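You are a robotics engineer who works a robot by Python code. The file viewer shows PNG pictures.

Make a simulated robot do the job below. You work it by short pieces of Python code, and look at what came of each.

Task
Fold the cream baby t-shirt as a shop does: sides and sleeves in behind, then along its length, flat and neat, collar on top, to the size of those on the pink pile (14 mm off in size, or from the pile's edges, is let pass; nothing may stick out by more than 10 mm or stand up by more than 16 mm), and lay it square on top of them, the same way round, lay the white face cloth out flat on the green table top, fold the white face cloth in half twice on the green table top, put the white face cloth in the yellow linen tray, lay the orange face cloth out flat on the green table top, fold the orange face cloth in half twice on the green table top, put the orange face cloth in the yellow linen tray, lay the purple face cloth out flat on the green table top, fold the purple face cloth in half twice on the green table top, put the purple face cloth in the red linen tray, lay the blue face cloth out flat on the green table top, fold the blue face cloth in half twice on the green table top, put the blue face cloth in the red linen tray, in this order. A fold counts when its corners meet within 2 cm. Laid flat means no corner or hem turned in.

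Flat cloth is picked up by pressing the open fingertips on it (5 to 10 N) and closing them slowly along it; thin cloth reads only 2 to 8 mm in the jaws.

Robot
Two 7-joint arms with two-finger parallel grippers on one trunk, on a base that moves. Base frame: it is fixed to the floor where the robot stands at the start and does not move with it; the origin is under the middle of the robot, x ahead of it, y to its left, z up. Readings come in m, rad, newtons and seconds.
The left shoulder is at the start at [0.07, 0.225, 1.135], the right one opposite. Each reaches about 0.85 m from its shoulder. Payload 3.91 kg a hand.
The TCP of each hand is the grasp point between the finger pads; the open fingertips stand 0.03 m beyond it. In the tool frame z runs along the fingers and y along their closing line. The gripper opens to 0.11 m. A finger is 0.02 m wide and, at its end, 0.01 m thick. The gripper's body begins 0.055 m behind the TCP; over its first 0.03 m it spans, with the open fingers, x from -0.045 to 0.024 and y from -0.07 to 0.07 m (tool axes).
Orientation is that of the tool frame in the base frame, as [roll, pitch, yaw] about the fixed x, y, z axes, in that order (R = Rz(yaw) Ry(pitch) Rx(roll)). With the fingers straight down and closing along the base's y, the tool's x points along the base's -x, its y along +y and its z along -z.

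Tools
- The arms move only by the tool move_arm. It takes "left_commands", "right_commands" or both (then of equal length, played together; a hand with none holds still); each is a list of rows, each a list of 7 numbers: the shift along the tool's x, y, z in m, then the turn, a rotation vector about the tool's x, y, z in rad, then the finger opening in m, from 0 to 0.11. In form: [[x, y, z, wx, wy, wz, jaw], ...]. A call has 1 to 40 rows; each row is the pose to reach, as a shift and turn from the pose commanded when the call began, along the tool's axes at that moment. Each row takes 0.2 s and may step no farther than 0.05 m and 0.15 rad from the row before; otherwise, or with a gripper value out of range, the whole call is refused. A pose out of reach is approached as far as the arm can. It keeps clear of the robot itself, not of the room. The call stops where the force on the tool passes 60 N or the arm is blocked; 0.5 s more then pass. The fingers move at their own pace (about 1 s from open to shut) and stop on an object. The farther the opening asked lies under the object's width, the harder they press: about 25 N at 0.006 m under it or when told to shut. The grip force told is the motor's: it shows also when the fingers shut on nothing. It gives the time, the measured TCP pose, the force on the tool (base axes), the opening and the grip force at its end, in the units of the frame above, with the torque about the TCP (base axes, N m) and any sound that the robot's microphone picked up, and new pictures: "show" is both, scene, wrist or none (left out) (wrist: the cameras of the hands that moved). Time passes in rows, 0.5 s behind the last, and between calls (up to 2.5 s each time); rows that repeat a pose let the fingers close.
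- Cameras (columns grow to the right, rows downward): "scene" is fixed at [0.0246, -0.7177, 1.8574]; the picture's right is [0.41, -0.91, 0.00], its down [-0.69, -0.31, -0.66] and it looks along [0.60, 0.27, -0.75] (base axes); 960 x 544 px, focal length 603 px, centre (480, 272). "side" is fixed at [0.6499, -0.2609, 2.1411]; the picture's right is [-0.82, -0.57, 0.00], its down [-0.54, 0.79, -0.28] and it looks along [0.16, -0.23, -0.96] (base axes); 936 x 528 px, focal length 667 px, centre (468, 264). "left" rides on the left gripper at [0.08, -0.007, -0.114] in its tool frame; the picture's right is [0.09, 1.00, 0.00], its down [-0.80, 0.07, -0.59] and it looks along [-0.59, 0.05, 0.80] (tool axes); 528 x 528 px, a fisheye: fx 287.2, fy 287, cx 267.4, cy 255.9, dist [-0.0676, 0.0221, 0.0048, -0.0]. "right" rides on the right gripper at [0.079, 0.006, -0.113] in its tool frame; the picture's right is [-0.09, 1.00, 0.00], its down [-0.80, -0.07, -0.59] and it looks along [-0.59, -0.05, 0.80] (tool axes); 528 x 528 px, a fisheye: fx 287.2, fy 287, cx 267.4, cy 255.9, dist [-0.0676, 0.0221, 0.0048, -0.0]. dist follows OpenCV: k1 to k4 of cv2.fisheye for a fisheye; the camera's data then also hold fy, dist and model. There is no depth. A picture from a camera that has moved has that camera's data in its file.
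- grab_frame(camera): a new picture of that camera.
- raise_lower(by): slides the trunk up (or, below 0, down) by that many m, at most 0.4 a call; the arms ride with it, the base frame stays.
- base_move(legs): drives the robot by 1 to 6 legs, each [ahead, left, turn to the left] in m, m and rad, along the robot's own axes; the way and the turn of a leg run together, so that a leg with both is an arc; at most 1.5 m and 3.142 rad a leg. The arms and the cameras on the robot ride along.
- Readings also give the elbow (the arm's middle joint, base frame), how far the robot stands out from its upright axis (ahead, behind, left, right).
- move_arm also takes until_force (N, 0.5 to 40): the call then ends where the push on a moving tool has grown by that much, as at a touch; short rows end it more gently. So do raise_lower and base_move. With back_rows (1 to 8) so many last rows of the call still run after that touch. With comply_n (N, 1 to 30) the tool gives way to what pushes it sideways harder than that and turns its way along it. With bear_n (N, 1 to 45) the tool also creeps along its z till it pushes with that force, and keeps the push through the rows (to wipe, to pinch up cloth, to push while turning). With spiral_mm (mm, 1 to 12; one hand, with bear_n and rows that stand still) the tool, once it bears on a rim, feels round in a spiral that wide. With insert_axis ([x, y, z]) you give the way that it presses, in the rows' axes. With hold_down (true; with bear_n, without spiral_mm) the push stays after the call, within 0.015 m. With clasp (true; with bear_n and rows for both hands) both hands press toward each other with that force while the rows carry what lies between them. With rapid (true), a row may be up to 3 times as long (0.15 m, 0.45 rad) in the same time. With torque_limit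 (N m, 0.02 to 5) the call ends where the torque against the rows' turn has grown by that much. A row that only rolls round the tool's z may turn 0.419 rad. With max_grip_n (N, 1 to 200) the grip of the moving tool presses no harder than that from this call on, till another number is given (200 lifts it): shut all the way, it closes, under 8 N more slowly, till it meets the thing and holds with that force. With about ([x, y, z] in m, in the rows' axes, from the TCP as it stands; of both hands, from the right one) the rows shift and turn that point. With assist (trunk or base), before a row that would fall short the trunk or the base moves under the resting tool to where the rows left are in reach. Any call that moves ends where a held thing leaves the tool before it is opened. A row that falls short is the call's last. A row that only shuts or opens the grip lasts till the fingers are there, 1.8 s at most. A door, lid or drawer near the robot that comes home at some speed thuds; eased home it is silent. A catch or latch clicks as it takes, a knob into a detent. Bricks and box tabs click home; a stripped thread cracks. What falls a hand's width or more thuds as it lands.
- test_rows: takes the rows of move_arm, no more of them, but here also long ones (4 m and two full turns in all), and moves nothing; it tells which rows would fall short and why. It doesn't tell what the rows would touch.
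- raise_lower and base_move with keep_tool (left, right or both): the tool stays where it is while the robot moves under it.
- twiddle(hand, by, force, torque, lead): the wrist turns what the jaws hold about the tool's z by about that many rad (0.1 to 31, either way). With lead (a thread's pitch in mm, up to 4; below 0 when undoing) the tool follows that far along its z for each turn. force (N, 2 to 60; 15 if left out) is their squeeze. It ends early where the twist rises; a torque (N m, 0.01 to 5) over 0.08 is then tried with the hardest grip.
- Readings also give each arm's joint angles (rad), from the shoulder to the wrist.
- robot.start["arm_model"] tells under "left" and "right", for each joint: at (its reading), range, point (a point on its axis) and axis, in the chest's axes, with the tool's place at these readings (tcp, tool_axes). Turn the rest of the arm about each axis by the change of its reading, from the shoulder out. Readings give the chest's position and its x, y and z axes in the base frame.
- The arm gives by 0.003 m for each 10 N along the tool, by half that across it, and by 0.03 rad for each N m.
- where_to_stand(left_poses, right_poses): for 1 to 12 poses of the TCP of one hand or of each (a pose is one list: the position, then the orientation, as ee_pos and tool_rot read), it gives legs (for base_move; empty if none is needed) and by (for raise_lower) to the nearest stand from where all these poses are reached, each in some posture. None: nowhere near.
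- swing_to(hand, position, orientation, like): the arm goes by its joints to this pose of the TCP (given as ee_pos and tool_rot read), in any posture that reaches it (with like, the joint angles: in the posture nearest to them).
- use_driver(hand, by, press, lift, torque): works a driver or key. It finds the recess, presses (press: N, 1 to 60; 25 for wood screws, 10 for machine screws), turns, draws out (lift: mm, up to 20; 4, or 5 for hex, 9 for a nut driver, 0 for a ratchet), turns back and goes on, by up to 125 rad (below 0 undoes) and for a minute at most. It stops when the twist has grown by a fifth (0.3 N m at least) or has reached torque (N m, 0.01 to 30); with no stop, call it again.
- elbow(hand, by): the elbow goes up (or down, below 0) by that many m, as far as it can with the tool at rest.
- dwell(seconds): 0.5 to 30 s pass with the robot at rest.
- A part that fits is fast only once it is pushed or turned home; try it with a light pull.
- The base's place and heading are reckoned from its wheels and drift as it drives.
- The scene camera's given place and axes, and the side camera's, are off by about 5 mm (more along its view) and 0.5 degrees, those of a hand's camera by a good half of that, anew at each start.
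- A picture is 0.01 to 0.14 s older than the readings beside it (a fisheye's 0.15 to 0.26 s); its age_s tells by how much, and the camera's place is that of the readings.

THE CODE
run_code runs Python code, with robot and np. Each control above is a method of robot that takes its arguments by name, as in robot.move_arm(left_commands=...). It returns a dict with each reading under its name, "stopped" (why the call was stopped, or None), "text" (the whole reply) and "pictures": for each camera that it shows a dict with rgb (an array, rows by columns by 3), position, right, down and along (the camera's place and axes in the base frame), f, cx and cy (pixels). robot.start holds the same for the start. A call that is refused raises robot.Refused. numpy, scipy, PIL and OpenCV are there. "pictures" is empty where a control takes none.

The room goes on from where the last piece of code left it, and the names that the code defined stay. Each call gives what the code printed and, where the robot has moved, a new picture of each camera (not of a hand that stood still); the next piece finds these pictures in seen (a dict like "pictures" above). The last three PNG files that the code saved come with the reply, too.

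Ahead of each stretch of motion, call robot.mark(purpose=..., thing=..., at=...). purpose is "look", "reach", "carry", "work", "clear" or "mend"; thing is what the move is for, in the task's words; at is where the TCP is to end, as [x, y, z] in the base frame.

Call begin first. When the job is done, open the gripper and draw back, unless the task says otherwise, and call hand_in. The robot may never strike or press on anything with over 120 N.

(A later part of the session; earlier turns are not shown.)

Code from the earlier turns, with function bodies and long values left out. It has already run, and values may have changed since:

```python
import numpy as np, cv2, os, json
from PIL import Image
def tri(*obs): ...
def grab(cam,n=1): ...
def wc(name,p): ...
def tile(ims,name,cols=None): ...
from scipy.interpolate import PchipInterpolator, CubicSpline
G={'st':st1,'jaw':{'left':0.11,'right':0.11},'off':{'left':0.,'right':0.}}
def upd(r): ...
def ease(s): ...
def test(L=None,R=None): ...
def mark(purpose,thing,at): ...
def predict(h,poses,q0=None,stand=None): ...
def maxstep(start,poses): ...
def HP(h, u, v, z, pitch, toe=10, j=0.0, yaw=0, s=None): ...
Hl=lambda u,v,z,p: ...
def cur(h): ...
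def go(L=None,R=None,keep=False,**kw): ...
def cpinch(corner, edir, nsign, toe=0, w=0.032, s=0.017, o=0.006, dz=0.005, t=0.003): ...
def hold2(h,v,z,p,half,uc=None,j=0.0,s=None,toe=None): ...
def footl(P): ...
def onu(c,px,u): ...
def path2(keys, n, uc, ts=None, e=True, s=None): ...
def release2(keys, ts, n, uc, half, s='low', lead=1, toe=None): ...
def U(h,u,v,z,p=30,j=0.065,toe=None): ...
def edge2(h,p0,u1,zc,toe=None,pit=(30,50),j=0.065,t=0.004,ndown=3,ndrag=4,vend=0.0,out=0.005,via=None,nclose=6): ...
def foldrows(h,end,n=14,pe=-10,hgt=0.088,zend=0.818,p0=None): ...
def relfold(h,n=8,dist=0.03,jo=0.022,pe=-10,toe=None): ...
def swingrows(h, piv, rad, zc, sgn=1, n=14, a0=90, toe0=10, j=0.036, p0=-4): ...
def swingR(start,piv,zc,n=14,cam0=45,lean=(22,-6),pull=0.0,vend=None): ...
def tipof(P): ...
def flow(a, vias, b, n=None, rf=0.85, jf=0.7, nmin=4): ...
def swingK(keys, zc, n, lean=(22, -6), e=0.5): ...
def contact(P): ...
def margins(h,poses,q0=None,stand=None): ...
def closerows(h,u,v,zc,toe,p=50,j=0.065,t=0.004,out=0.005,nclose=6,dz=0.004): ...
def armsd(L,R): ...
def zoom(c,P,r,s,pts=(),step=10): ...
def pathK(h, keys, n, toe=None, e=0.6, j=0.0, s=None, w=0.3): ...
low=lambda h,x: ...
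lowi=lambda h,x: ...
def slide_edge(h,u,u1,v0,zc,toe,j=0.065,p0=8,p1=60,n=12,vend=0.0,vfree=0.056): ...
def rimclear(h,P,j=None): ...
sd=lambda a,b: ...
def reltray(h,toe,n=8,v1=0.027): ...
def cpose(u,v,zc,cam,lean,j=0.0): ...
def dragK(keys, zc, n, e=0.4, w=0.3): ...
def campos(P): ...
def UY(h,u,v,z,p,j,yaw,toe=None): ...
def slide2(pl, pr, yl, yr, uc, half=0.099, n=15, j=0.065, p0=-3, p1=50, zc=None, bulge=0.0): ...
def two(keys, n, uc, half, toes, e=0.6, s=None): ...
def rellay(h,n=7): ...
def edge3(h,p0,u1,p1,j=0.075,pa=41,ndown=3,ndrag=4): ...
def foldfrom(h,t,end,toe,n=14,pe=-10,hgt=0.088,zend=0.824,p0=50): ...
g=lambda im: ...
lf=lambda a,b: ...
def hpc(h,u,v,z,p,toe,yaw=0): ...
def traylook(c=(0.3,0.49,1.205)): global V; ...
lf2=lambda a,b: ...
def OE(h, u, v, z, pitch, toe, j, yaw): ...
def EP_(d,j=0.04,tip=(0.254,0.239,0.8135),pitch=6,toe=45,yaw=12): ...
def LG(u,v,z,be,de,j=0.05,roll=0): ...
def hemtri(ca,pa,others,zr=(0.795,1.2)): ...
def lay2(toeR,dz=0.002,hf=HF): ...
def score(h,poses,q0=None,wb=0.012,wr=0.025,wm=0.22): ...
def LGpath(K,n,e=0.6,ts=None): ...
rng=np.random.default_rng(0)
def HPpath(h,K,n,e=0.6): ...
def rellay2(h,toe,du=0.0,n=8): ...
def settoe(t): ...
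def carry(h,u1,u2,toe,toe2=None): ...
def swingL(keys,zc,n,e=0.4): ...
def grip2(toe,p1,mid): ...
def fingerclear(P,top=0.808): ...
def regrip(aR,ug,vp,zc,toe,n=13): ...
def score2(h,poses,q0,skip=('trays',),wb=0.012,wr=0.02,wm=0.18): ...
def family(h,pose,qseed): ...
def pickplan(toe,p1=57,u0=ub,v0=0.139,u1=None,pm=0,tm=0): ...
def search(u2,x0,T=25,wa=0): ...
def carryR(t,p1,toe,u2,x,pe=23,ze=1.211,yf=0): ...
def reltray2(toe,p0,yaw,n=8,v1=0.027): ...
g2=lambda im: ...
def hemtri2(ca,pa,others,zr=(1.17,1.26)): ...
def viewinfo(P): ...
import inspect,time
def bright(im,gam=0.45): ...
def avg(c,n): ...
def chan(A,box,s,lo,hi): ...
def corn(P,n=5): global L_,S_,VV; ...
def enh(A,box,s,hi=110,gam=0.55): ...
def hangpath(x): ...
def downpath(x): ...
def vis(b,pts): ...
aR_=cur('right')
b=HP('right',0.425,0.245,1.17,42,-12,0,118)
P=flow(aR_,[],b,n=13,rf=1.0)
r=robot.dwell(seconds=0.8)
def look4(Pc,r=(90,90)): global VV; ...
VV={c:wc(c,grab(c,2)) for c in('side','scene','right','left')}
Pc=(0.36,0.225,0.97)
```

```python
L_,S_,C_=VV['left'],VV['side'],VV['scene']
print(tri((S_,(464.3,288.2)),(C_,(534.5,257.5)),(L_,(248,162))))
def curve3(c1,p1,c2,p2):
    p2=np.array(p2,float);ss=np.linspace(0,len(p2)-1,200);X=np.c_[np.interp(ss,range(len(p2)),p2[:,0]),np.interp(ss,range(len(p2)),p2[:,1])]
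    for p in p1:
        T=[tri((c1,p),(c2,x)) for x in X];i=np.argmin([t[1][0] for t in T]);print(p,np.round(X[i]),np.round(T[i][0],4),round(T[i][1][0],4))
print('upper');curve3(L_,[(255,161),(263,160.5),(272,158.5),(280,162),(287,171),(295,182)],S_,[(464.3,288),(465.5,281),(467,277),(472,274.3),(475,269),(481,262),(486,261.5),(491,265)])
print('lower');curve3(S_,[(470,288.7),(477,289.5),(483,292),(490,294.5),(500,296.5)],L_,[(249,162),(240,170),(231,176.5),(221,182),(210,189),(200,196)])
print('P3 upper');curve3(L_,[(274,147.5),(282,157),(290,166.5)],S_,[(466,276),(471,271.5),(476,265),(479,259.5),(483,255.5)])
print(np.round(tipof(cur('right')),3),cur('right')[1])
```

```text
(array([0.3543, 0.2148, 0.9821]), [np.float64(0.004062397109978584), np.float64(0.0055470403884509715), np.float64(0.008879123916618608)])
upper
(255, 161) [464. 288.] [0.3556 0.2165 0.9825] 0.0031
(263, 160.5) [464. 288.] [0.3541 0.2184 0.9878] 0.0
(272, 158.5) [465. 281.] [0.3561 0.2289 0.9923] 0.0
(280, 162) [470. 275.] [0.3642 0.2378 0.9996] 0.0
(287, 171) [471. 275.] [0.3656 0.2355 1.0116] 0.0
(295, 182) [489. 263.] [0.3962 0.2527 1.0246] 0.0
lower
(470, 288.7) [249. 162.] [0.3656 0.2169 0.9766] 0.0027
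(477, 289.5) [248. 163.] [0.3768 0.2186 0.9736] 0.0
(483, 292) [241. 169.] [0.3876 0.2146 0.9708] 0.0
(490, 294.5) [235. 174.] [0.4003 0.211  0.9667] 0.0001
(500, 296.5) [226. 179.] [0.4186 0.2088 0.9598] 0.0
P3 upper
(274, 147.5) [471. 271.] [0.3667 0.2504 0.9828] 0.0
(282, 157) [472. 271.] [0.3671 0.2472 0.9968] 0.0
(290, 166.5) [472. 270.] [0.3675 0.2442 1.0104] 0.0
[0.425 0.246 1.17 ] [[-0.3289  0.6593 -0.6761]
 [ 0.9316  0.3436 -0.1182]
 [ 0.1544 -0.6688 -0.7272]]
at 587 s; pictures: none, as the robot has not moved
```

```python
P1c=np.array([0.354,0.218,0.988]);P3c=np.array([0.357,0.244,0.975]);av=np.array([0.41,0.77,0.49]);bv=np.array([0.85,0,-0.52])
hemU=np.array([(0.356,0.229,0.992),(0.364,0.237,1.0),(0.367,0.237,1.012)]);hemL=np.array([(0.3656,0.218,0.980),(0.377,0.2186,0.974),(0.388,0.215,0.971)])
aL=cur('left');qL=np.array(G['st']['left_joint angles'])
for be in(25,32,40,47):
  for de,ro in((25,-30),(15,-35),(32,-25)):
    R=LG(0,0,0,be,de,0,ro)[1];tp=P1c+0.026*R[:,2]
    g=LG(*tp,be,de,0.022,ro);pre=LG(*(tp-0.055*R[:,2]),be,de,0.024,ro)
    P=flow(aL,[],pre,rf=1.0)+[g]
    print(be,de,ro,margins('left',P),'P3',np.round((P3c-P1c)@R*1000),'U',np.round((hemU[1]-P1c)@R*1000),'L',np.round((hemL[1]-P1c)@R*1000))
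```

```text
25 25 -30 mar 0.08@11 j4 body 0.028@12 err 0.000 handle 0.036 q [ 0.18 -0.04  0.02  1.38 -1.35 -0.48  0.5 ] P3 [-6. 22. 18.] U [-22.   2.  10.] L [ 8. -6. 25.]
25 15 -35 mar 0.08@13 j4 body 0.031@14 err 0.000 wall 0.043 handle 0.034 q [ 0.18 -0.03  0.05  1.27 -1.35 -0.28  0.49] P3 [-5. 23. 17.] U [-21.   1.  13.] L [12. -3. 24.]
25 32 -25 mar 0.07@11 j4 body 0.027@12 err 0.000 handle 0.037 q [ 0.2  -0.04 -0.02  1.43 -1.35 -0.61  0.49] P3 [-6. 22. 19.] U [-23.   4.   8.] L [ 5. -8. 25.]
32 25 -30 mar 0.11@12 j4 body -0.000@13 err 0.000 handle 0.035 q [ 0.08 -0.16  0.13  1.47 -1.29 -0.6   0.44] P3 [-6. 20. 20.] U [-22.   0.  12.] L [10. -8. 24.]
32 15 -35 mar 0.11@13 j4 body 0.005@14 err 0.000 handle 0.033 q [ 0.08 -0.15  0.16  1.38 -1.3  -0.39  0.44] P3 [-5. 22. 19.] U [-20.  -1.  15.] L [14. -5. 23.]
32 32 -25 mar 0.10@11 j4 body -0.004@12 err 0.000 handle 0.036 q [ 0.1  -0.18  0.1   1.52 -1.29 -0.75  0.41] P3 [-6. 20. 21.] U [-23.   1.   9.] L [  6. -10.  24.]
40 25 -30 mar 0.13@13 j1 body -0.024@13 err 0.000 handle 0.034 q [-0.03 -0.27  0.16  1.58 -1.16 -0.66  0.35] P3 [-6. 17. 23.] U [-21.  -3.  13.] L [ 12. -10.  22.]
40 15 -35 mar 0.15@14 j1 body -0.020@14 err 0.000 handle 0.032 q [-0.03 -0.25  0.2   1.49 -1.2  -0.44  0.37] P3 [-4. 19. 22.] U [-18.  -3.  16.] L [15. -7. 21.]
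40 32 -25 mar 0.11@12 j1 body -0.031@12 err 0.000 handle 0.035 q [-0.02 -0.3   0.14  1.62 -1.14 -0.83  0.29] P3 [-7. 17. 23.] U [-22.  -1.  10.] L [  8. -12.  23.]
47 25 -30 mar 0.13@13 j1 body -0.027@13 err 0.000 handle 0.033 q [-0.13 -0.27  0.09  1.67 -0.97 -0.63  0.31] P3 [-5. 15. 25.] U [-20.  -5.  14.] L [ 13. -11.  21.]
47 15 -35 mar 0.12@14 j1 body -0.027@14 err 0.000 handle 0.031 q [-0.13 -0.28  0.15  1.58 -1.04 -0.42  0.34] P3 [-3. 17. 24.] U [-17.  -5.  17.] L [17. -8. 19.]
47 32 -25 mar 0.13@13 j1 body -0.027@13 err 0.000 handle 0.035 q [-0.11 -0.27  0.04  1.71 -0.92 -0.79  0.26] P3 [-7. 14. 25.] U [-22.  -4.  11.] L [ 10. -13.  21.]
at 587 s; pictures: none, as the robot has not moved
```

```python
x0=np.array([30,22,-30,0.29,0.17,1.02]);sg=np.array([3,6,8,0.015,0.02,0.02]);bst=None;t_=time.time()
for it in range(1500):
    x=x0.copy() if it==0 else (bst[1] if it>100 else x0)+sg*rng.normal(size=6)*(0.35 if it>100 else 1);x[3]=min(x[3],0.305)
    be,de,ro=x[:3];R=LG(0,0,0,be,de,0,ro)[1];tp=P1c+0.027*R[:,2]
    g=LG(*tp,be,de,0.022,ro);pre=LG(*(tp-0.055*R[:,2]),be,de,0.024,ro);P=flow(aL,[x[3:6]],pre,n=14,rf=1.0)
    sc=score2('left',P+[g],qL,wm=0.13,wr=0.025,wb=0.006)+0.03*(((x-x0)/sg)**2).sum()+3*max(0,maxstep(aL,P)-1)
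    if bst is None or sc<bst[0]:bst=(sc,x.copy(),P,g)
    if time.time()-t_>20:break
print(it,bst[0],np.round(bst[1],3),maxstep(aL,bst[2]),margins('left',bst[2]),margins('left',bst[2]+[bst[3]]),sep='\n');print(test(bst[2]+[bst[3]],None) if maxstep(bst[2][-1],[bst[3]])<9 else '')
```

```text
462
0.47959761543905466
[ 32.659  17.198 -18.913   0.29    0.17    1.044]
0.7857996071127703
mar 0.13@13 j4 body 0.038@13 err 0.000 wall 0.049 handle 0.036 q [ 0.01  0.01  0.12  1.56 -1.34 -0.3   0.33]
mar 0.13@13 j4 body 0.006@14 err 0.000 wall 0.049 handle 0.036 q [ 0.07 -0.14  0.13  1.41 -1.27 -0.41  0.18]
every row is in reach
at 587 s; pictures: scene, side
```

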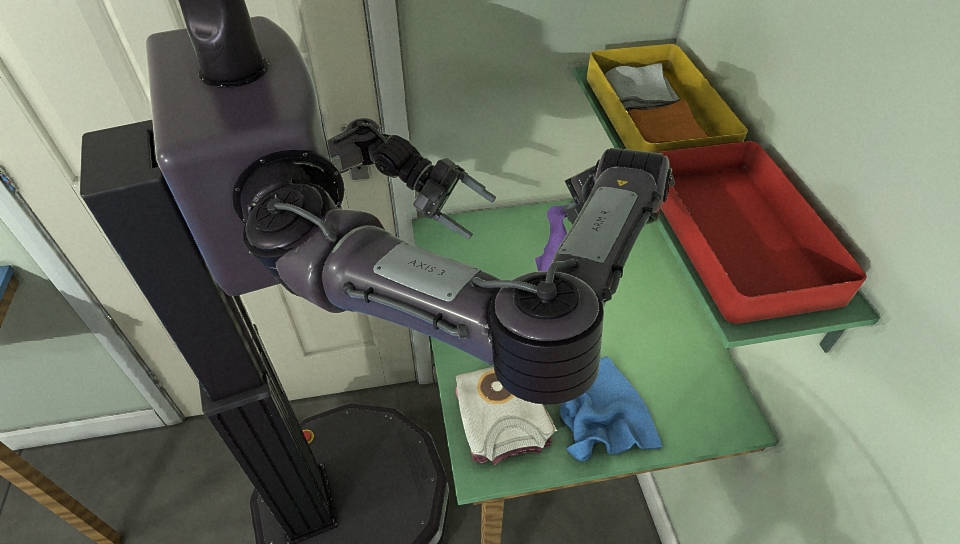

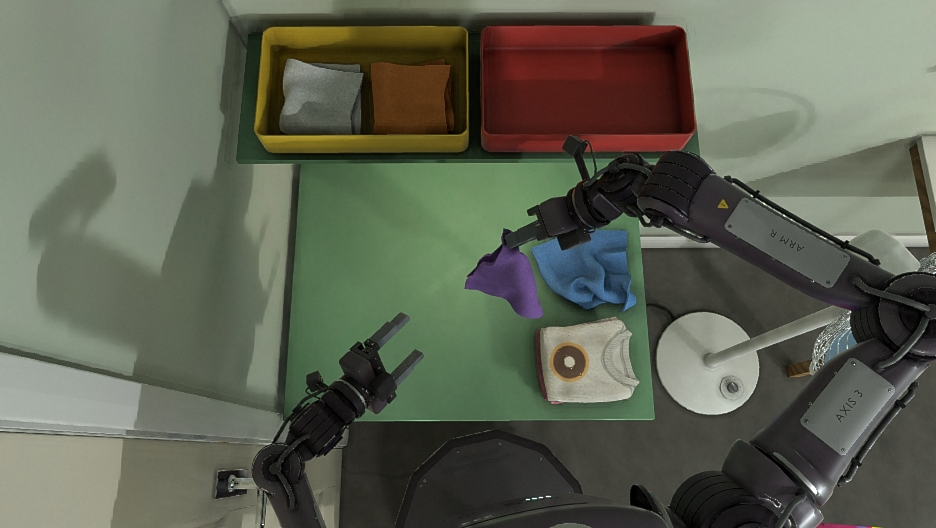

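```python
be,de,ro=32,20,-23;R=LG(0,0,0,be,de,0,ro)[1];tp=P1c+0.027*R[:,2]-0.003*R[:,1]-0.003*R[:,0]
g=LG(*tp,be,de,0.024,ro);pre=LG(*(tp-0.055*R[:,2]),be,de,0.024,ro);P=flow(aL,[bst[1][3:6]],pre,n=13,rf=1.0)
print(maxstep(aL,P),margins('left',P+[g]))
mark('mend','purple face cloth',g[0])
go(P,None)
VV={c:wc(c,grab(c,2)) for c in('side','scene','right','left')};L_,S_,C_=VV['left'],VV['side'],VV['scene']
Pc=(0.36,0.225,0.98)
tile([bright(zoom(L_,Pc,88,5),0.5),bright(zoom(S_,Pc,29,15),0.6),bright(zoom(C_,Pc,29,15),0.6),bright(zoom(VV['right'],Pc,44,10),0.6)],'c.png',2)
```

```text
0.8880699985141038 mar 0.12@12 j4 body 0.005@13 err 0.000 handle 0.037 q [ 0.07 -0.14  0.11  1.45 -1.28 -0.48  0.29]
  > left joints allow a turn about the tool's z of: [4.014, -2.618]
  > stops so far: 1
L tcp [0.3099 0.1895 1.0116] cam 264 lean [-53. -30.] jaw 0.0243 gf 0.0 F [-0.2 -0.5 -3.9] q [ 0.01  0.14 -0.02  1.63 -1.24 -0.24  0.52] elb [ 0.15 -0.23  1.08]
R tcp [0.4455 0.2495 1.1917] cam 109 lean [42.5  6.8] jaw 0.0061 gf 2.8 F [-0.9  0.3  0. ] q [ 1.88  1.01 -1.93  1.85 -0.77  0.57 -0.71] elb [0.84 0.07 1.43]
at 590 s; pictures: scene, left, side, c.png
```

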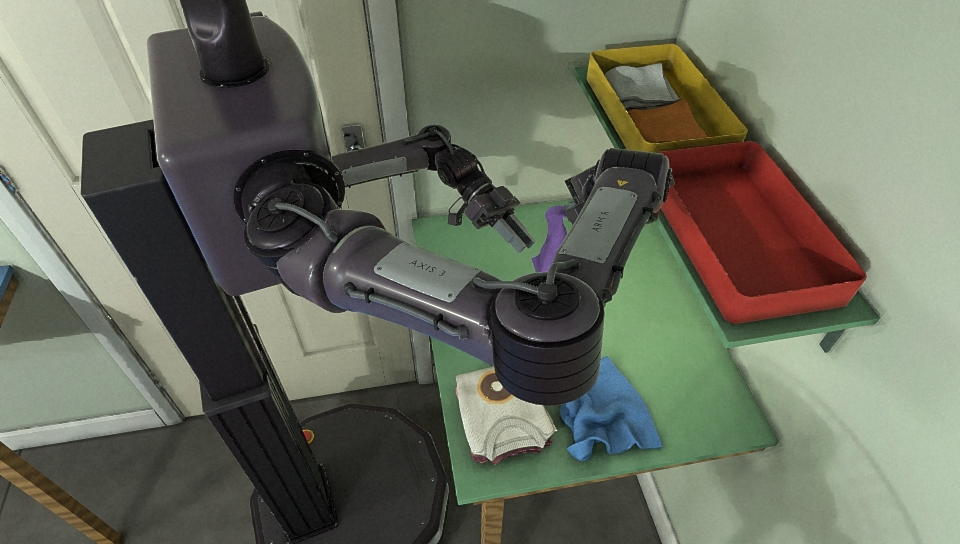

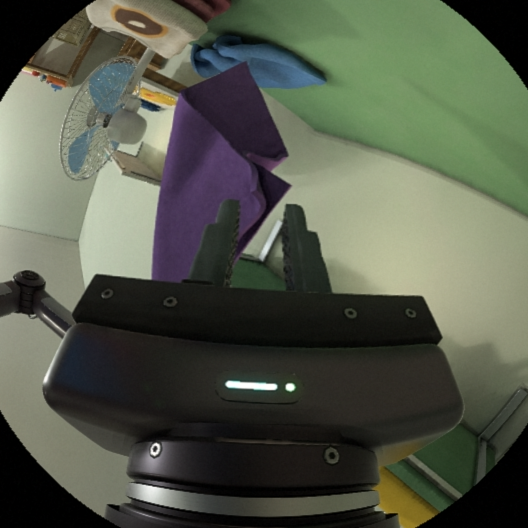

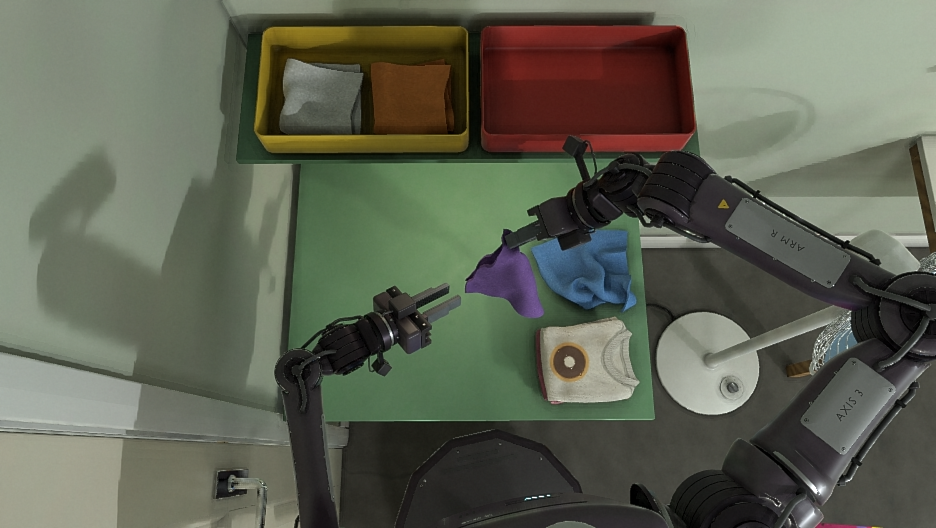

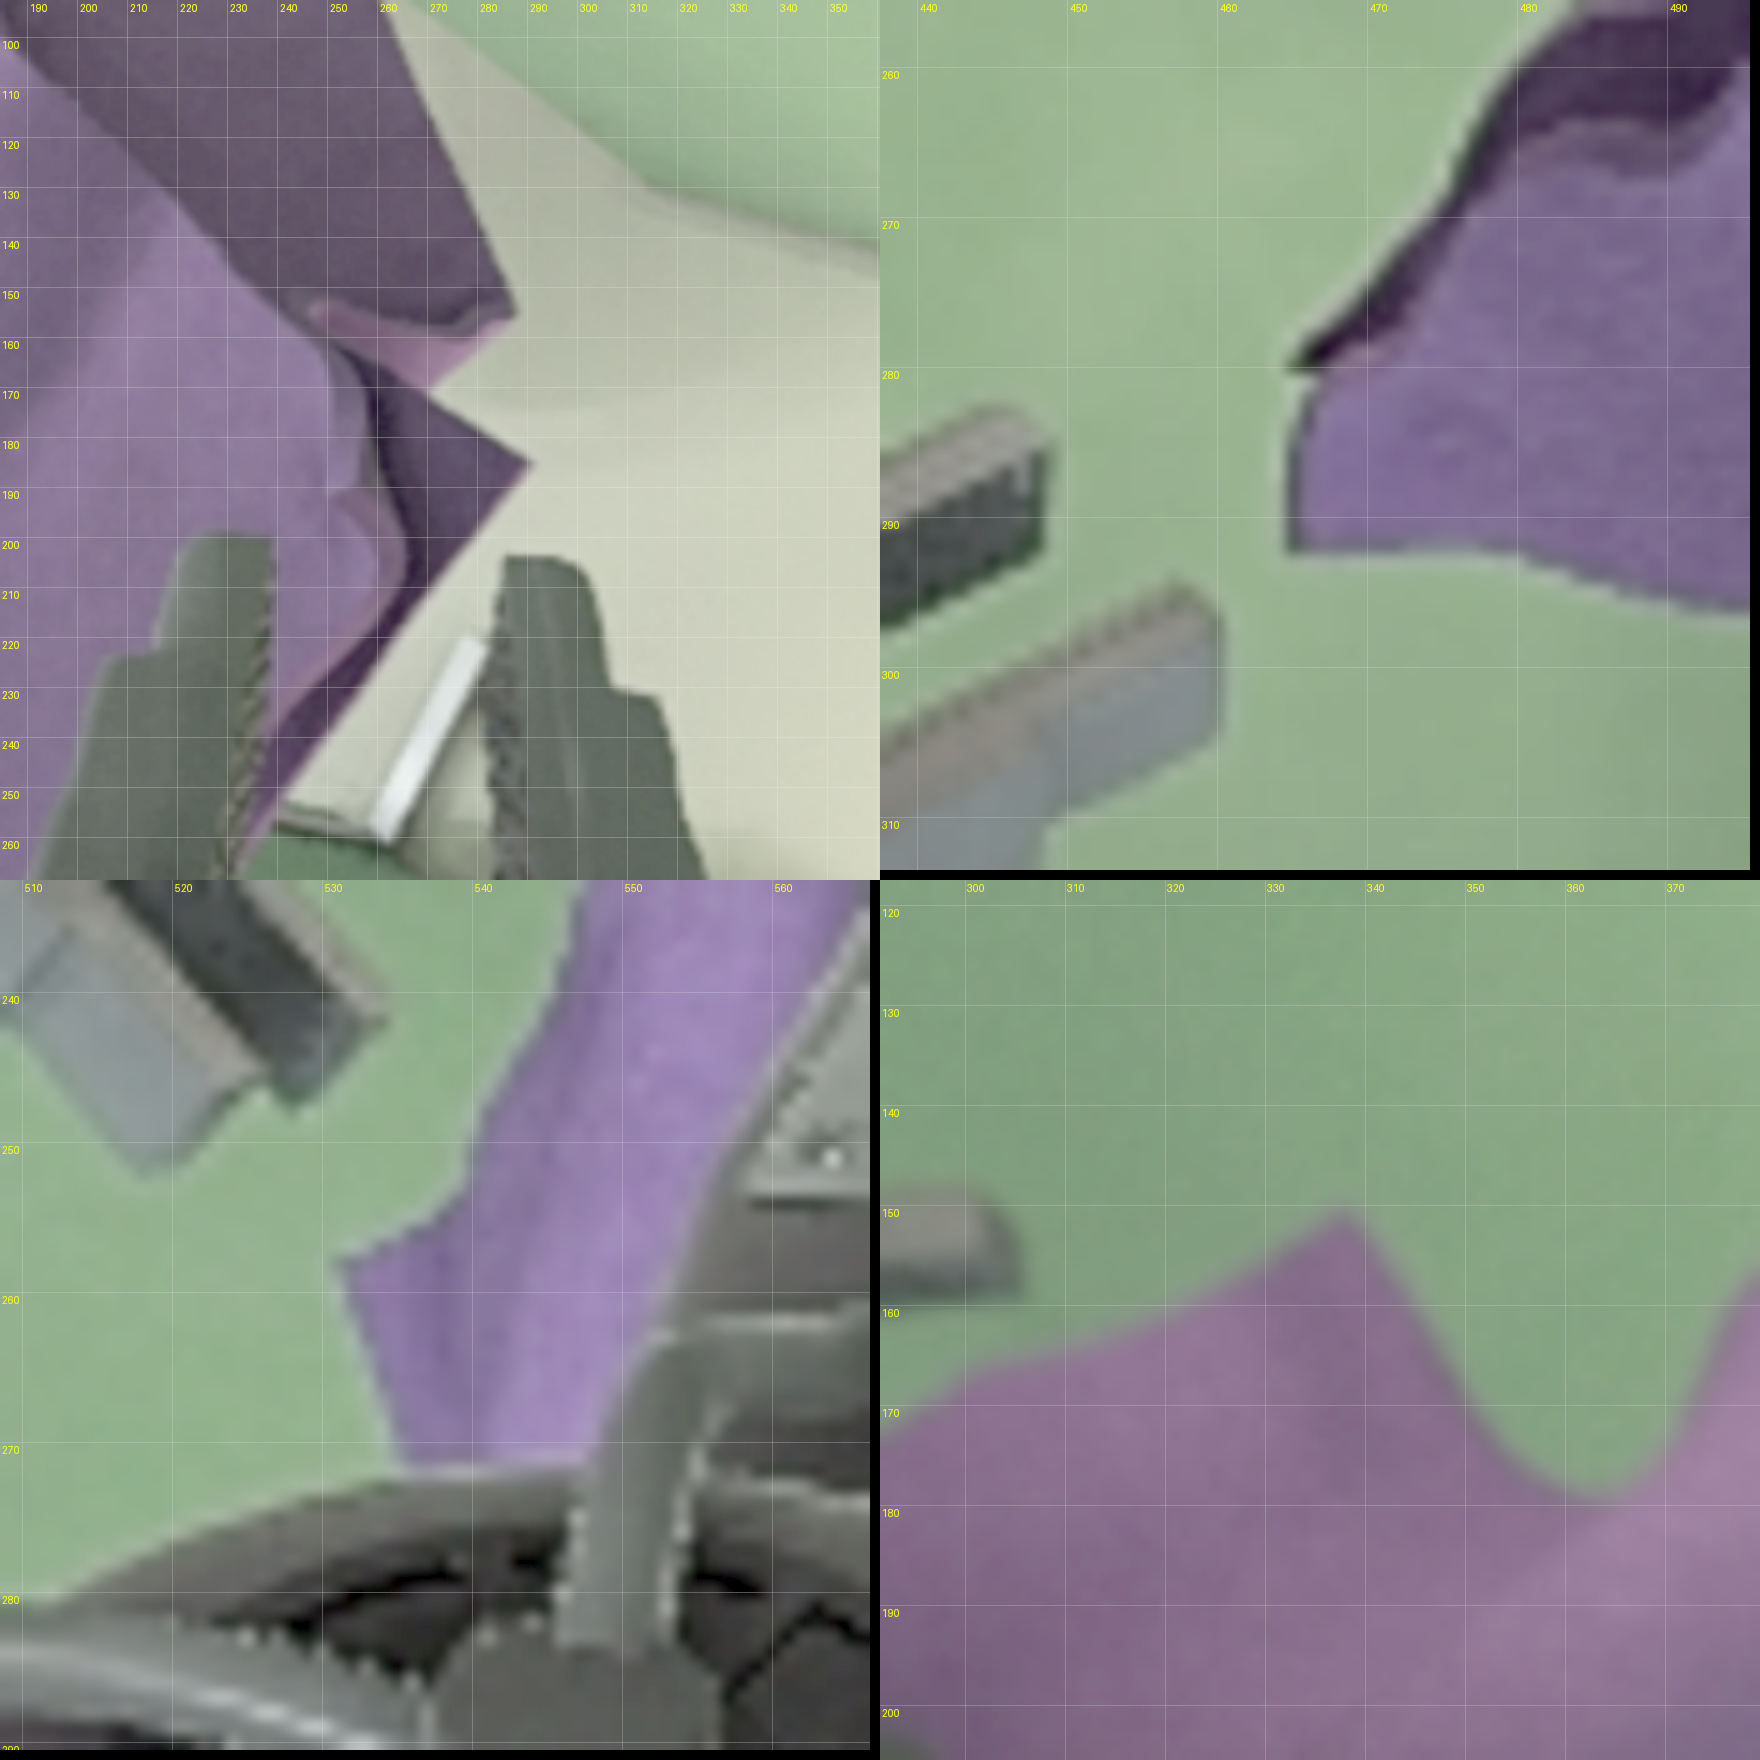

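```python
aL=cur('left');tl=tipof(aL);RL=aL[1]
p1=tri((S_,(464.5,292.3)),(C_,(530.7,258)),(L_,(250.5,191.5)));p3=tri((S_,(464.7,280.2)),(L_,(291,185.5)),(VV['right'],(338,150)))
print(p1,p3);print('P1 tool',np.round((p1[0]-tl)@RL*1000),'P3 tool',np.round((p3[0]-tl)@RL*1000),'old',np.round((P1c-tl)@RL*1000),np.round((P3c-tl)@RL*1000))
ims=[]
for i in range(4):
    c=wc('left',grab('left',1));ims.append(bright(zoom(c,(0.36,0.225,0.98),45,5),0.5))
tile(ims,'c.png',4)
```

```text
(array([0.3555, 0.2084, 0.9918]), [np.float64(0.0013103980997491462), np.float64(0.0008012219008680915), np.float64(0.0009275198219600927)]) (array([0.3542, 0.2368, 0.9763]), [np.float64(0.0016870823210677214), np.float64(0.0006160118905551537), np.float64(0.0019329874581152093)])
P1 tool [ 5. -7. 22.] P3 tool [ 5. 20. 41.] old [ 4.  3. 27.] [ 2. 24. 47.]
at 590 s; pictures: c.png
```

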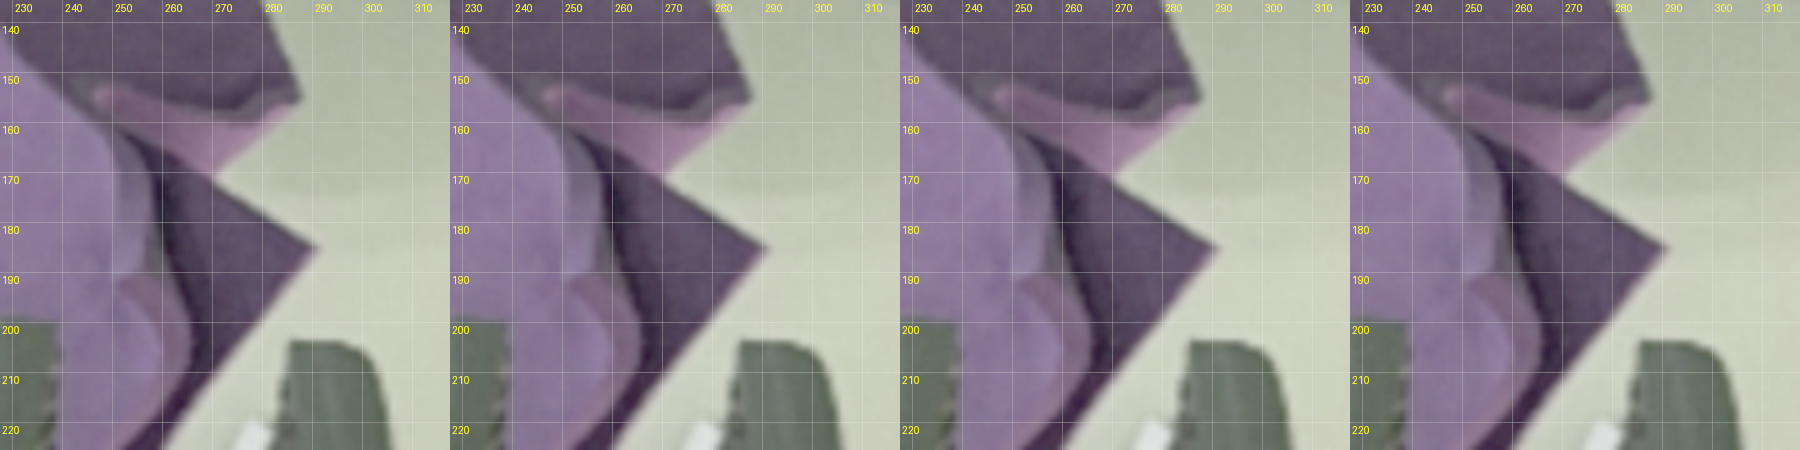

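```python
d=np.array([-0.0005,-0.005,0.053])
P=[(aL[0]+RL@(d*np.array([min(1,2*s),min(1,2*s),s])),RL,0.028) for s in (0.12,0.35,0.62,0.86,1.0)]
P+=[(P[-1][0],RL,0.0)]*2
print(margins('left',P))
mark('mend','purple face cloth',P[-1][0])
go(P,None)
VV={c:wc(c,grab(c,2)) for c in('side','scene','right','left')};L_,S_,C_=VV['left'],VV['side'],VV['scene']
tile([bright(zoom(L_,Pc,88,5),0.5),bright(zoom(S_,Pc,44,10),0.6),bright(zoom(C_,Pc,44,10),0.6),bright(zoom(VV['right'],Pc,44,10),0.6)],'c.png',2)
```

```text
mar 0.24@0 j4 body 0.039@4 err 0.000  q [ 0.06  0.04 -0.09  1.51 -1.14 -0.3   0.42]
  > left joints allow a turn about the tool's z of: [4.712, -1.396]
  > stops so far: 1
L tcp [0.3558 0.2125 0.9963] cam 263 lean [-52.8 -30.1] jaw 0.0029 gf 25.0 F [-0.3 -1.3 -4.9] q [ 0.06  0.06 -0.12  1.53 -1.12 -0.28  0.44] elb [ 0.17 -0.21  1.08]
R tcp [0.4455 0.2495 1.1917] cam 109 lean [42.5  6.8] jaw 0.0061 gf 3.1 F [-0.5  0.5 -0.2] q [ 1.88  1.01 -1.93  1.85 -0.77  0.57 -0.71] elb [0.84 0.07 1.43]
at 594 s; pictures: scene, left, side, c.png
```

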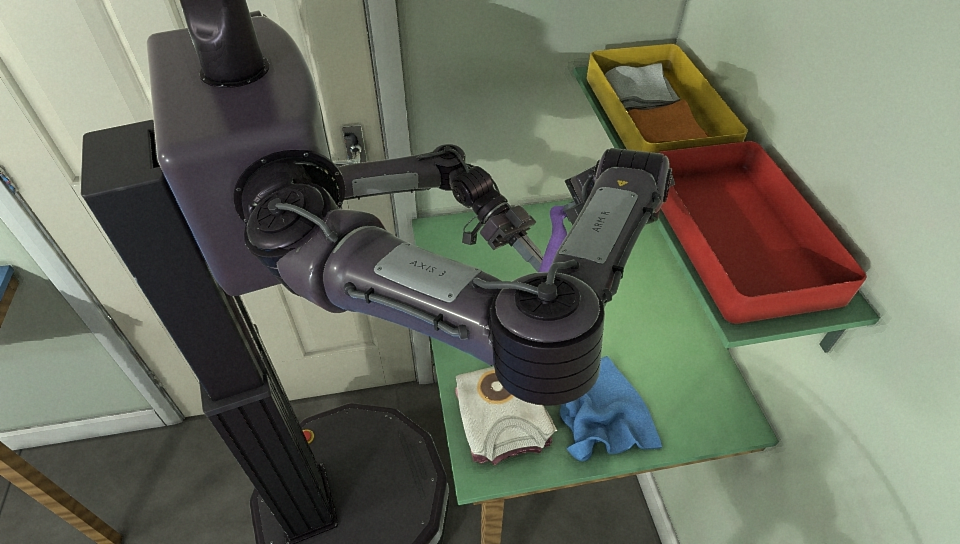

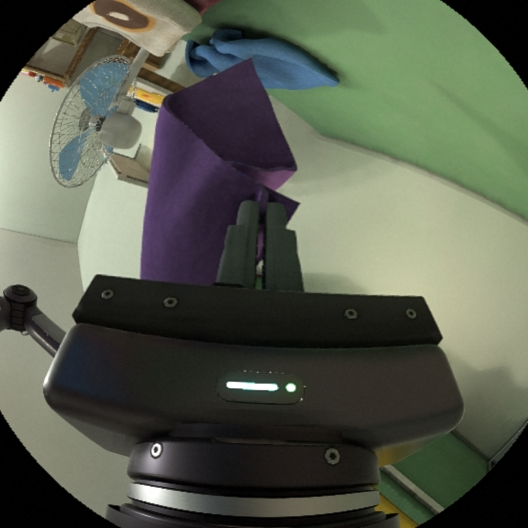

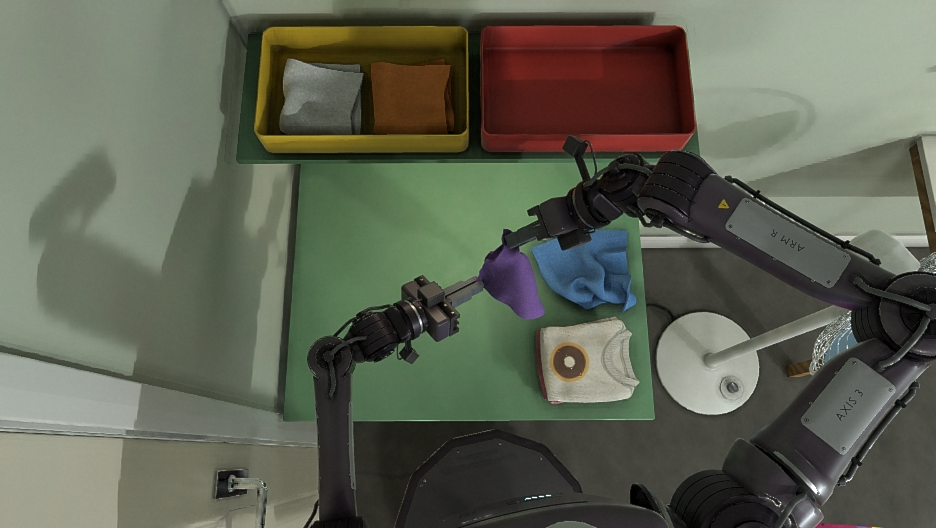

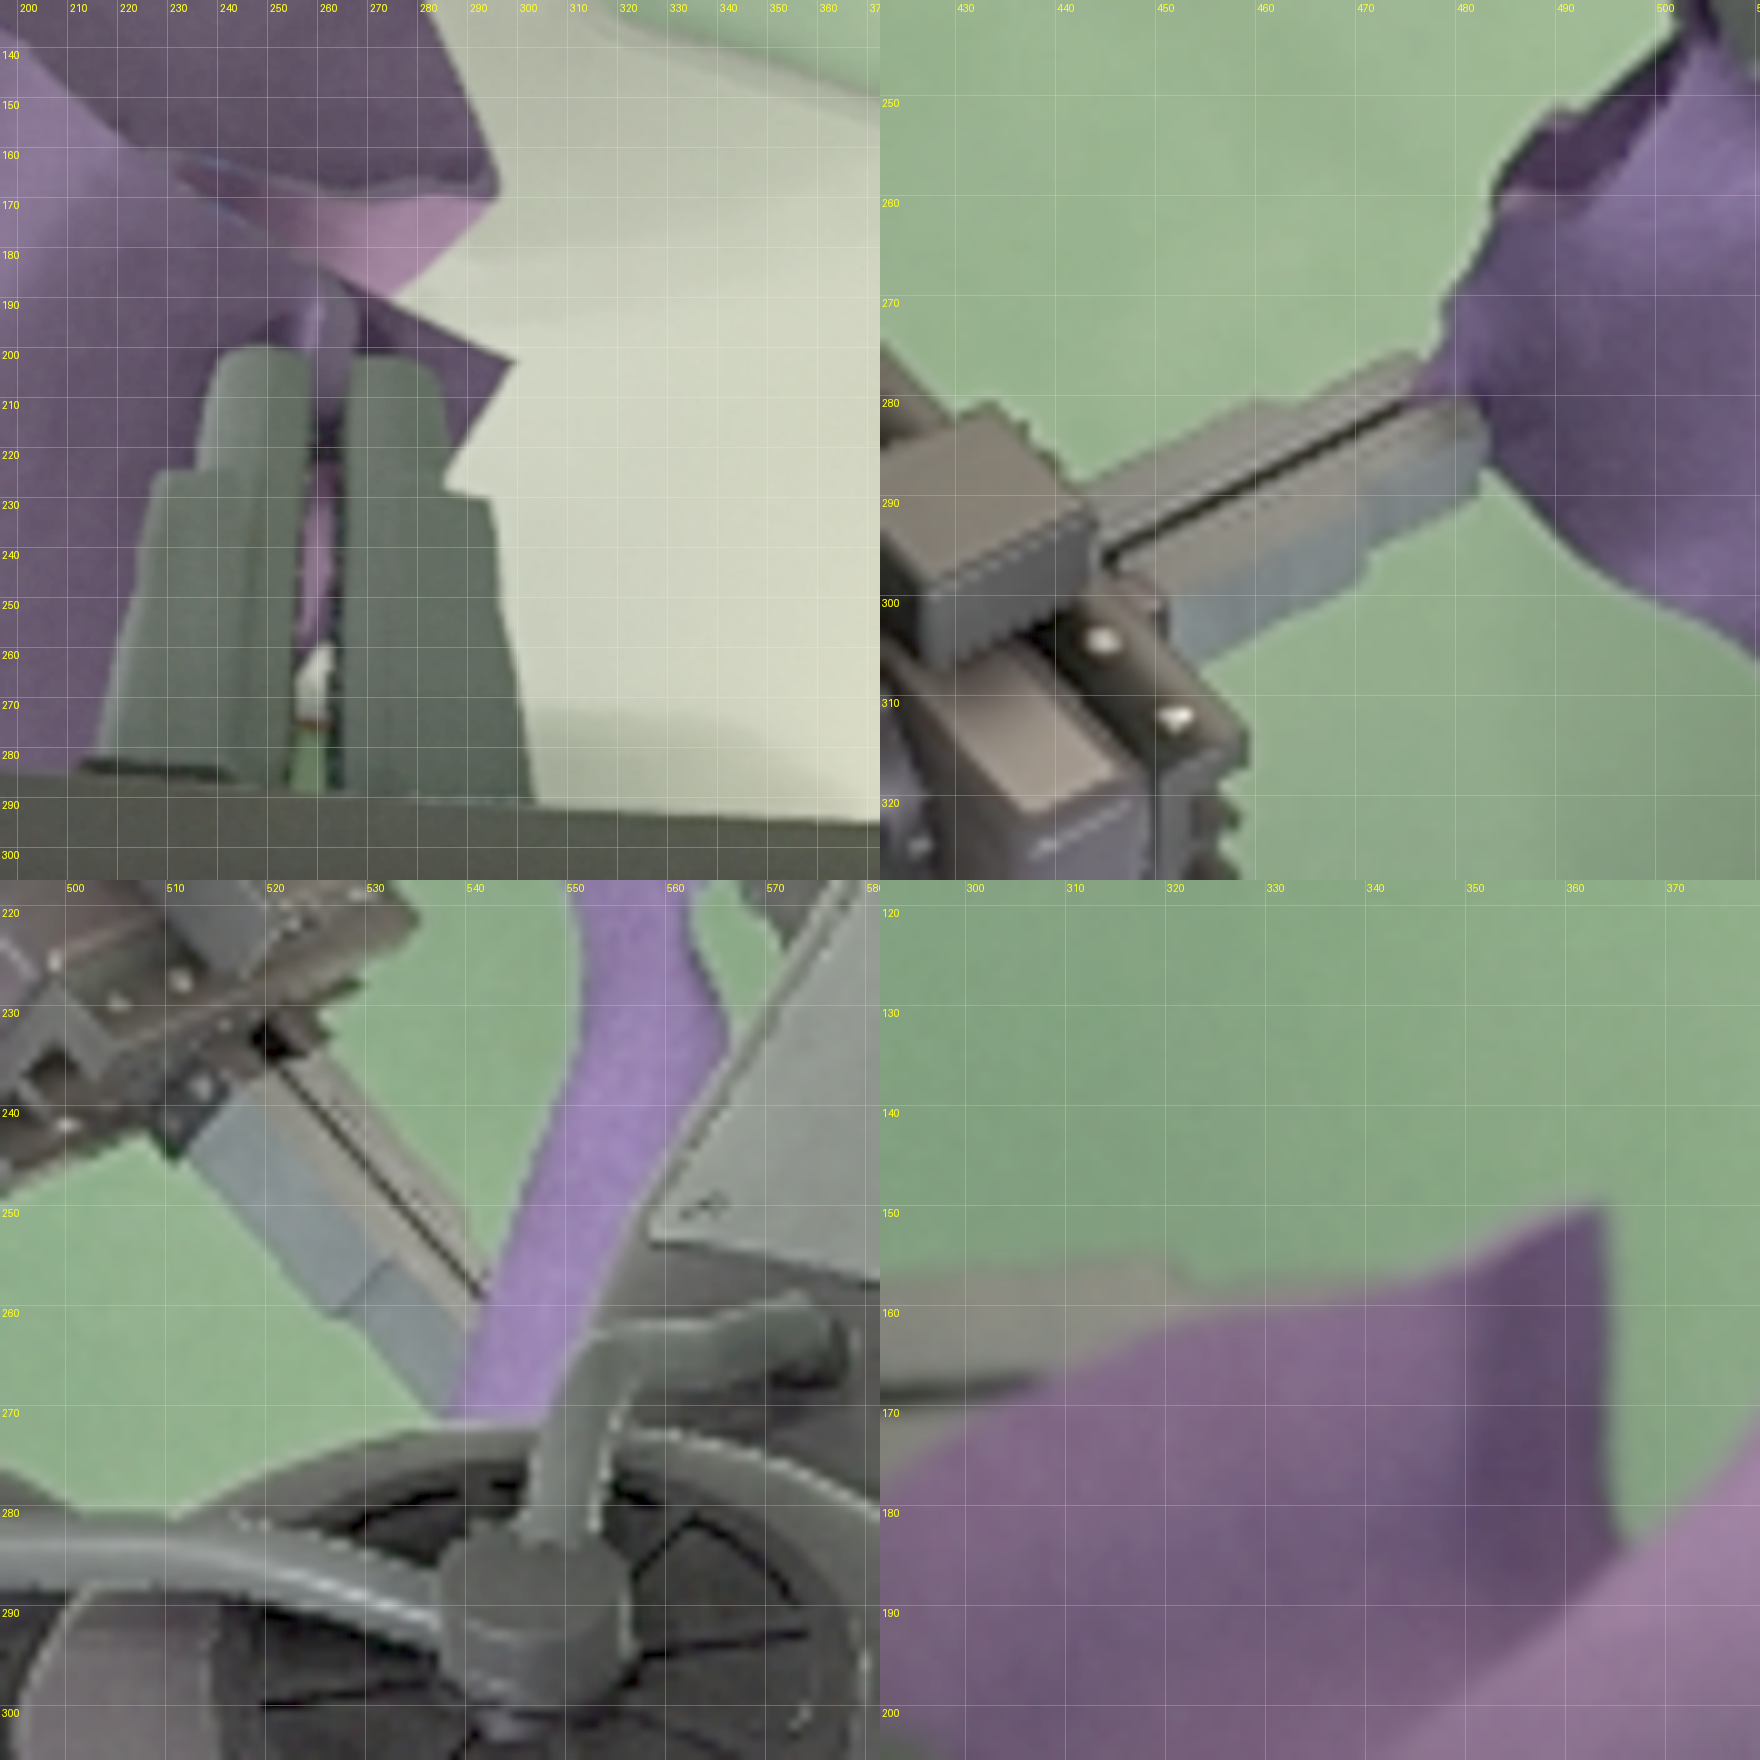

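```python
tl=tipof(cur('left'));tr=tipof(cur('right'));qL=np.array(G['st']['left_joint angles']);qR=np.array(G['st']['right_joint angles'])
KL=[(0.29,1.063,30),(0.299,1.041,30),(0.277,1.027,30),(0.23,1.005,30),(0.172,0.955,32),(0.103,0.885,38),(0.057,0.839,42),(0.029,0.812,45)]
ang=np.radians([90,88,80,68,52,38,22,0]);UL,UR=0.188,0.392
KR=[(v+0.037*np.cos(a),max(0.8145,z-0.037*np.sin(a)),p) for (v,z,p),a in zip(KL,ang)]
def laypath(toeR,n=16):
    ks=np.array(KL);d=np.linalg.norm(np.diff(ks[:,:2],axis=0),axis=1);ts=np.r_[0,np.cumsum(d)]/d.sum();t=np.arange(1,n+1)/n;t=0.5*ease(t)+0.5*t
    fl=PchipInterpolator(ts,ks)(t);fr=PchipInterpolator(ts,np.array(KR))(t)
    return [HP('left',UL,*x,-1) for x in fl],[HP('right',UR,*x,toeR) for x in fr]
for toeR in(-8,0,8):
  for midL in((0.29,0.215,1.015,70,22,40),(0.285,0.22,1.02,64,30,35)):
    SL=LGpath([(*tl,be,de,ro),midL,(UL,KL[0][0],KL[0][1],90,60,89)],22)
    SR=HPpath('right',[(*tr,42,-12,118),(0.43,0.25,1.145,50,-8,58),(UR,KR[0][0],KR[0][1],30,toeR,0)],22)
    LL,LR=laypath(toeR)
    dist=np.array([np.linalg.norm(tipof(a)-tipof(b)) for a,b in zip(SL+LL,SR+LR)])
    print(toeR,midL,round(maxstep(cur('left'),SL+LL),2),round(maxstep(cur('right'),SR+LR),2),np.round([dist.min(),dist.max()],3),armsd(SL+LL,SR+LR).min())
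    print('  L',margins('left',SL+LL));print('  R',margins('right',SR+LR))
```

```text
-8 (0.29, 0.215, 1.015, 70, 22, 40) 0.82 0.87 [0.19  0.207] 0.035
  L mar 0.32@21 j1 body 0.018@21 err 0.000 wall -0.002 q [-0.53  0.67 -0.68  1.85  0.44 -0.38 -1.13]
  R mar 0.00@36 j4 body -0.010@37 err 0.009 trays 0.038 fan 0.026 q [ 1.01 -0.4  -2.55  1.32 -1.47 -0.85  2.54]
-8 (0.285, 0.22, 1.02, 64, 30, 35) 0.76 0.87 [0.189 0.207] 0.035
  L mar 0.27@21 j4 body 0.020@21 err 0.000 wall -0.061 handle 0.018 q [-0.24  0.85 -1.08  1.83  0.62 -0.46 -0.92]
  R mar 0.00@36 j4 body -0.010@37 err 0.009 trays 0.038 fan 0.026 q [ 1.01 -0.4  -2.55  1.32 -1.47 -0.85  2.54]
0 (0.29, 0.215, 1.015, 70, 22, 40) 0.82 0.81 [0.19  0.207] 0.101
  L mar 0.32@21 j1 body 0.018@21 err 0.000 wall -0.002 q [-0.53  0.67 -0.68  1.85  0.44 -0.38 -1.13]
  R mar 0.18@21 j4 body 0.033@37 err 0.000 trays 0.038 fan 0.026 q [ 0.81  0.06 -2.09  1.49 -1.24 -1.49  1.91]
0 (0.285, 0.22, 1.02, 64, 30, 35) 0.76 0.81 [0.189 0.207] 0.101
  L mar 0.27@21 j4 body 0.020@21 err 0.000 wall -0.061 handle 0.018 q [-0.24  0.85 -1.08  1.83  0.62 -0.46 -0.92]
  R mar 0.18@21 j4 body 0.033@37 err 0.000 trays 0.038 fan 0.026 q [ 0.81  0.06 -2.09  1.49 -1.24 -1.49  1.91]
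8 (0.29, 0.215, 1.015, 70, 22, 40) 0.82 0.8 [0.19  0.207] 0.127
  L mar 0.32@21 j1 body 0.018@21 err 0.000 wall -0.002 q [-0.53  0.67 -0.68  1.85  0.44 -0.38 -1.13]
  R mar 0.19@37 j2 body 0.037@37 err 0.000 trays 0.039 fan 0.026 pile 0.035 q [ 1.    0.13 -2.38  1.68 -0.47 -1.44  1.42]
8 (0.285, 0.22, 1.02, 64, 30, 35) 0.76 0.8 [0.189 0.207] 0.128
  L mar 0.27@21 j4 body 0.020@21 err 0.000 wall -0.061 handle 0.018 q [-0.24  0.85 -1.08  1.83  0.62 -0.46 -0.92]
  R mar 0.19@37 j2 body 0.037@37 err 0.000 trays 0.039 fan 0.026 pile 0.035 q [ 1.    0.13 -2.38  1.68 -0.47 -1.44  1.42]
at 594 s; pictures: none, as the robot has not moved
```

```python
toeR=6;LL,LR=laypath(toeR)
SR=HPpath('right',[(*tr,42,-12,118),(0.425,0.25,1.145,50,-6,58),(UR,KR[0][0],KR[0][1],30,toeR,0)],22)
x0=np.array([0.29,0.21,1.015,76,16,48]);sg=np.array([0.015,0.02,0.015,7,7,12]);bst=None;t_=time.time()
for it in range(1500):
    x=x0.copy() if it==0 else (bst[1] if it>60 else x0)+sg*rng.normal(size=6)*(0.35 if it>60 else 1)
    SL=LGpath([(*tl,be,de,ro),tuple(x),(UL,KL[0][0],KL[0][1],90,60,89)],22)
    dist=np.array([np.linalg.norm(tipof(a)-tipof(b)) for a,b in zip(SL,SR)])
    sc=score2('left',SL+LL,qL,wm=0.15,wr=0.04,wb=0.01)+0.03*(((x-x0)/sg)**2).sum()+3*max(0,maxstep(cur('left'),SL)-1)+500*max(0,dist.max()-0.2075)+50*max(0,0.175-dist.min())
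    if bst is None or sc<bst[0]:bst=(sc,x.copy(),SL,dist)
    if time.time()-t_>25:break
SL=bst[2];print(it,bst[0],np.round(bst[1],3),np.round(bst[3],3));print(margins('left',SL+LL));print(margins('right',SR+LR),armsd(SL+LL,SR+LR).min())
print(np.round(predict('left',SL+LL)[1][::3,5],2).tolist());print(test(SL,SR))
```

```text
366 1.099284782150356 [ 0.293  0.215  1.015 77.63  16.497 50.418] [0.19  0.19  0.19  0.19  0.189 0.188 0.188 0.187 0.187 0.187 0.188 0.189 0.188 0.187 0.186 0.185 0.187 0.189 0.193 0.198 0.203 0.207]
mar 0.34@21 j1 body 0.013@12 err 0.000  q [-0.73  0.32 -0.28  1.86  0.15 -0.31 -1.44]
mar 0.22@11 j3 body 0.037@37 err 0.000 trays 0.038 fan 0.029 pile 0.038 q [ 0.95  0.12 -2.3   1.65 -0.66 -1.45  1.53] 0.119
[[0.17, -0.22, 1.08], [0.18, -0.27, 1.08], [0.2, -0.32, 1.09], [0.2, -0.34, 1.1], [0.19, -0.34, 1.1], [0.18, -0.29, 1.08], [0.18, -0.21, 1.08], [0.2, -0.14, 1.1], [0.19, -0.17, 1.09], [0.18, -0.25, 1.08], [0.16, -0.34, 1.1], [0.15, -0.4, 1.13], [0.14, -0.43, 1.15]]
every row is in reach
at 594 s; pictures: scene, side
```

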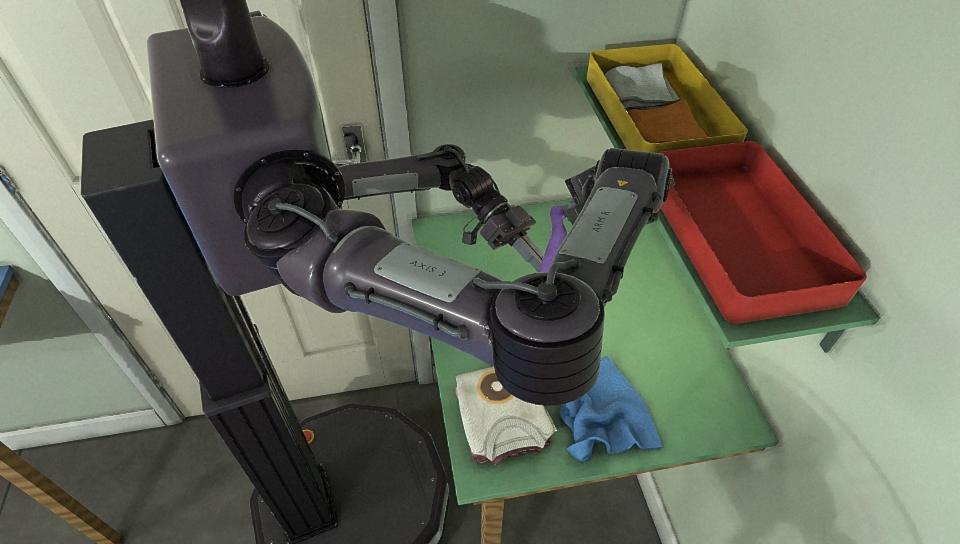

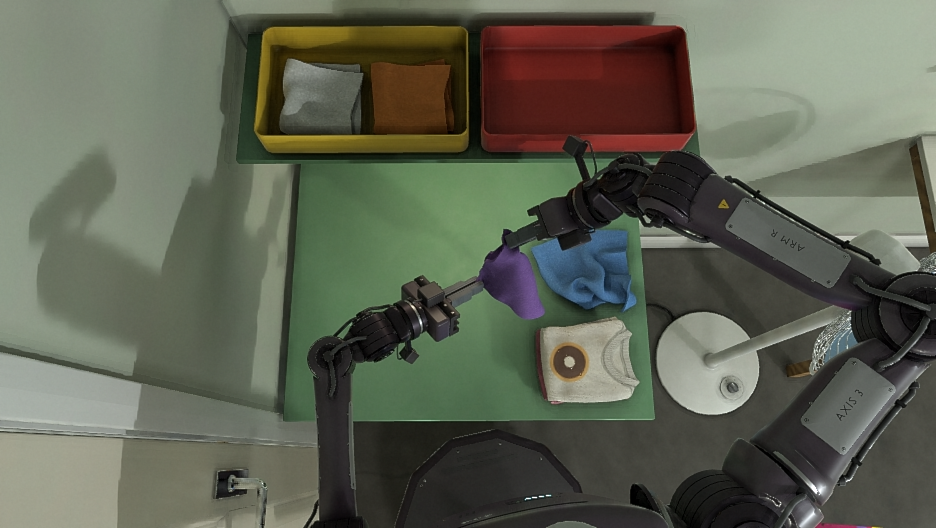

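```python
UR=0.388
SR=HPpath('right',[(*tr,42,-12,118),(0.425,0.25,1.145,50,-6,58),(UR,KR[0][0],KR[0][1],30,toeR,0)],22)
mark('mend','purple face cloth',SR[-1][0])
go(SL,SR)
VV={c:wc(c,grab(c,2)) for c in('side','scene','right','left')};L_,S_,C_=VV['left'],VV['side'],VV['scene']
Pc=(0.29,0.29,0.96)
tile([bright(Image.fromarray(L_['rgb']).resize((880,880)),0.6),bright(zoom(S_,Pc,110,4,step=20),0.7),bright(zoom(C_,Pc,110,4,step=20),0.7),bright(Image.fromarray(VV['right']['rgb']).resize((880,880)),0.6)],'c.png',2)
```

```text
> left joints allow a turn about the tool's z of: [2.618, -5.76]
  > right joints allow a turn about the tool's z of: [1.92, -4.712]
  > stops so far: 1
L tcp [0.1874 0.2751 1.0889] cam 181 lean [ -0.1 -30.2] jaw 0.0027 gf 24.8 F [-2.9 -2.  -3.9] q [ 0.25 -0.07 -0.15  1.83 -0.16 -1.56 -1.46] elb [ 0.2  -0.15  1.1 ]
R tcp [0.3913 0.2763 1.052 ] cam 3 lean [  5.8 -29.7] jaw 0.0059 gf 2.9 F [0.1 0.  0.1] q [ 1.5   0.5  -1.78  1.77 -1.16 -0.61  1.38] elb [0.7  0.15 1.36]
at 600 s; pictures: scene, right, left, side, c.png
```

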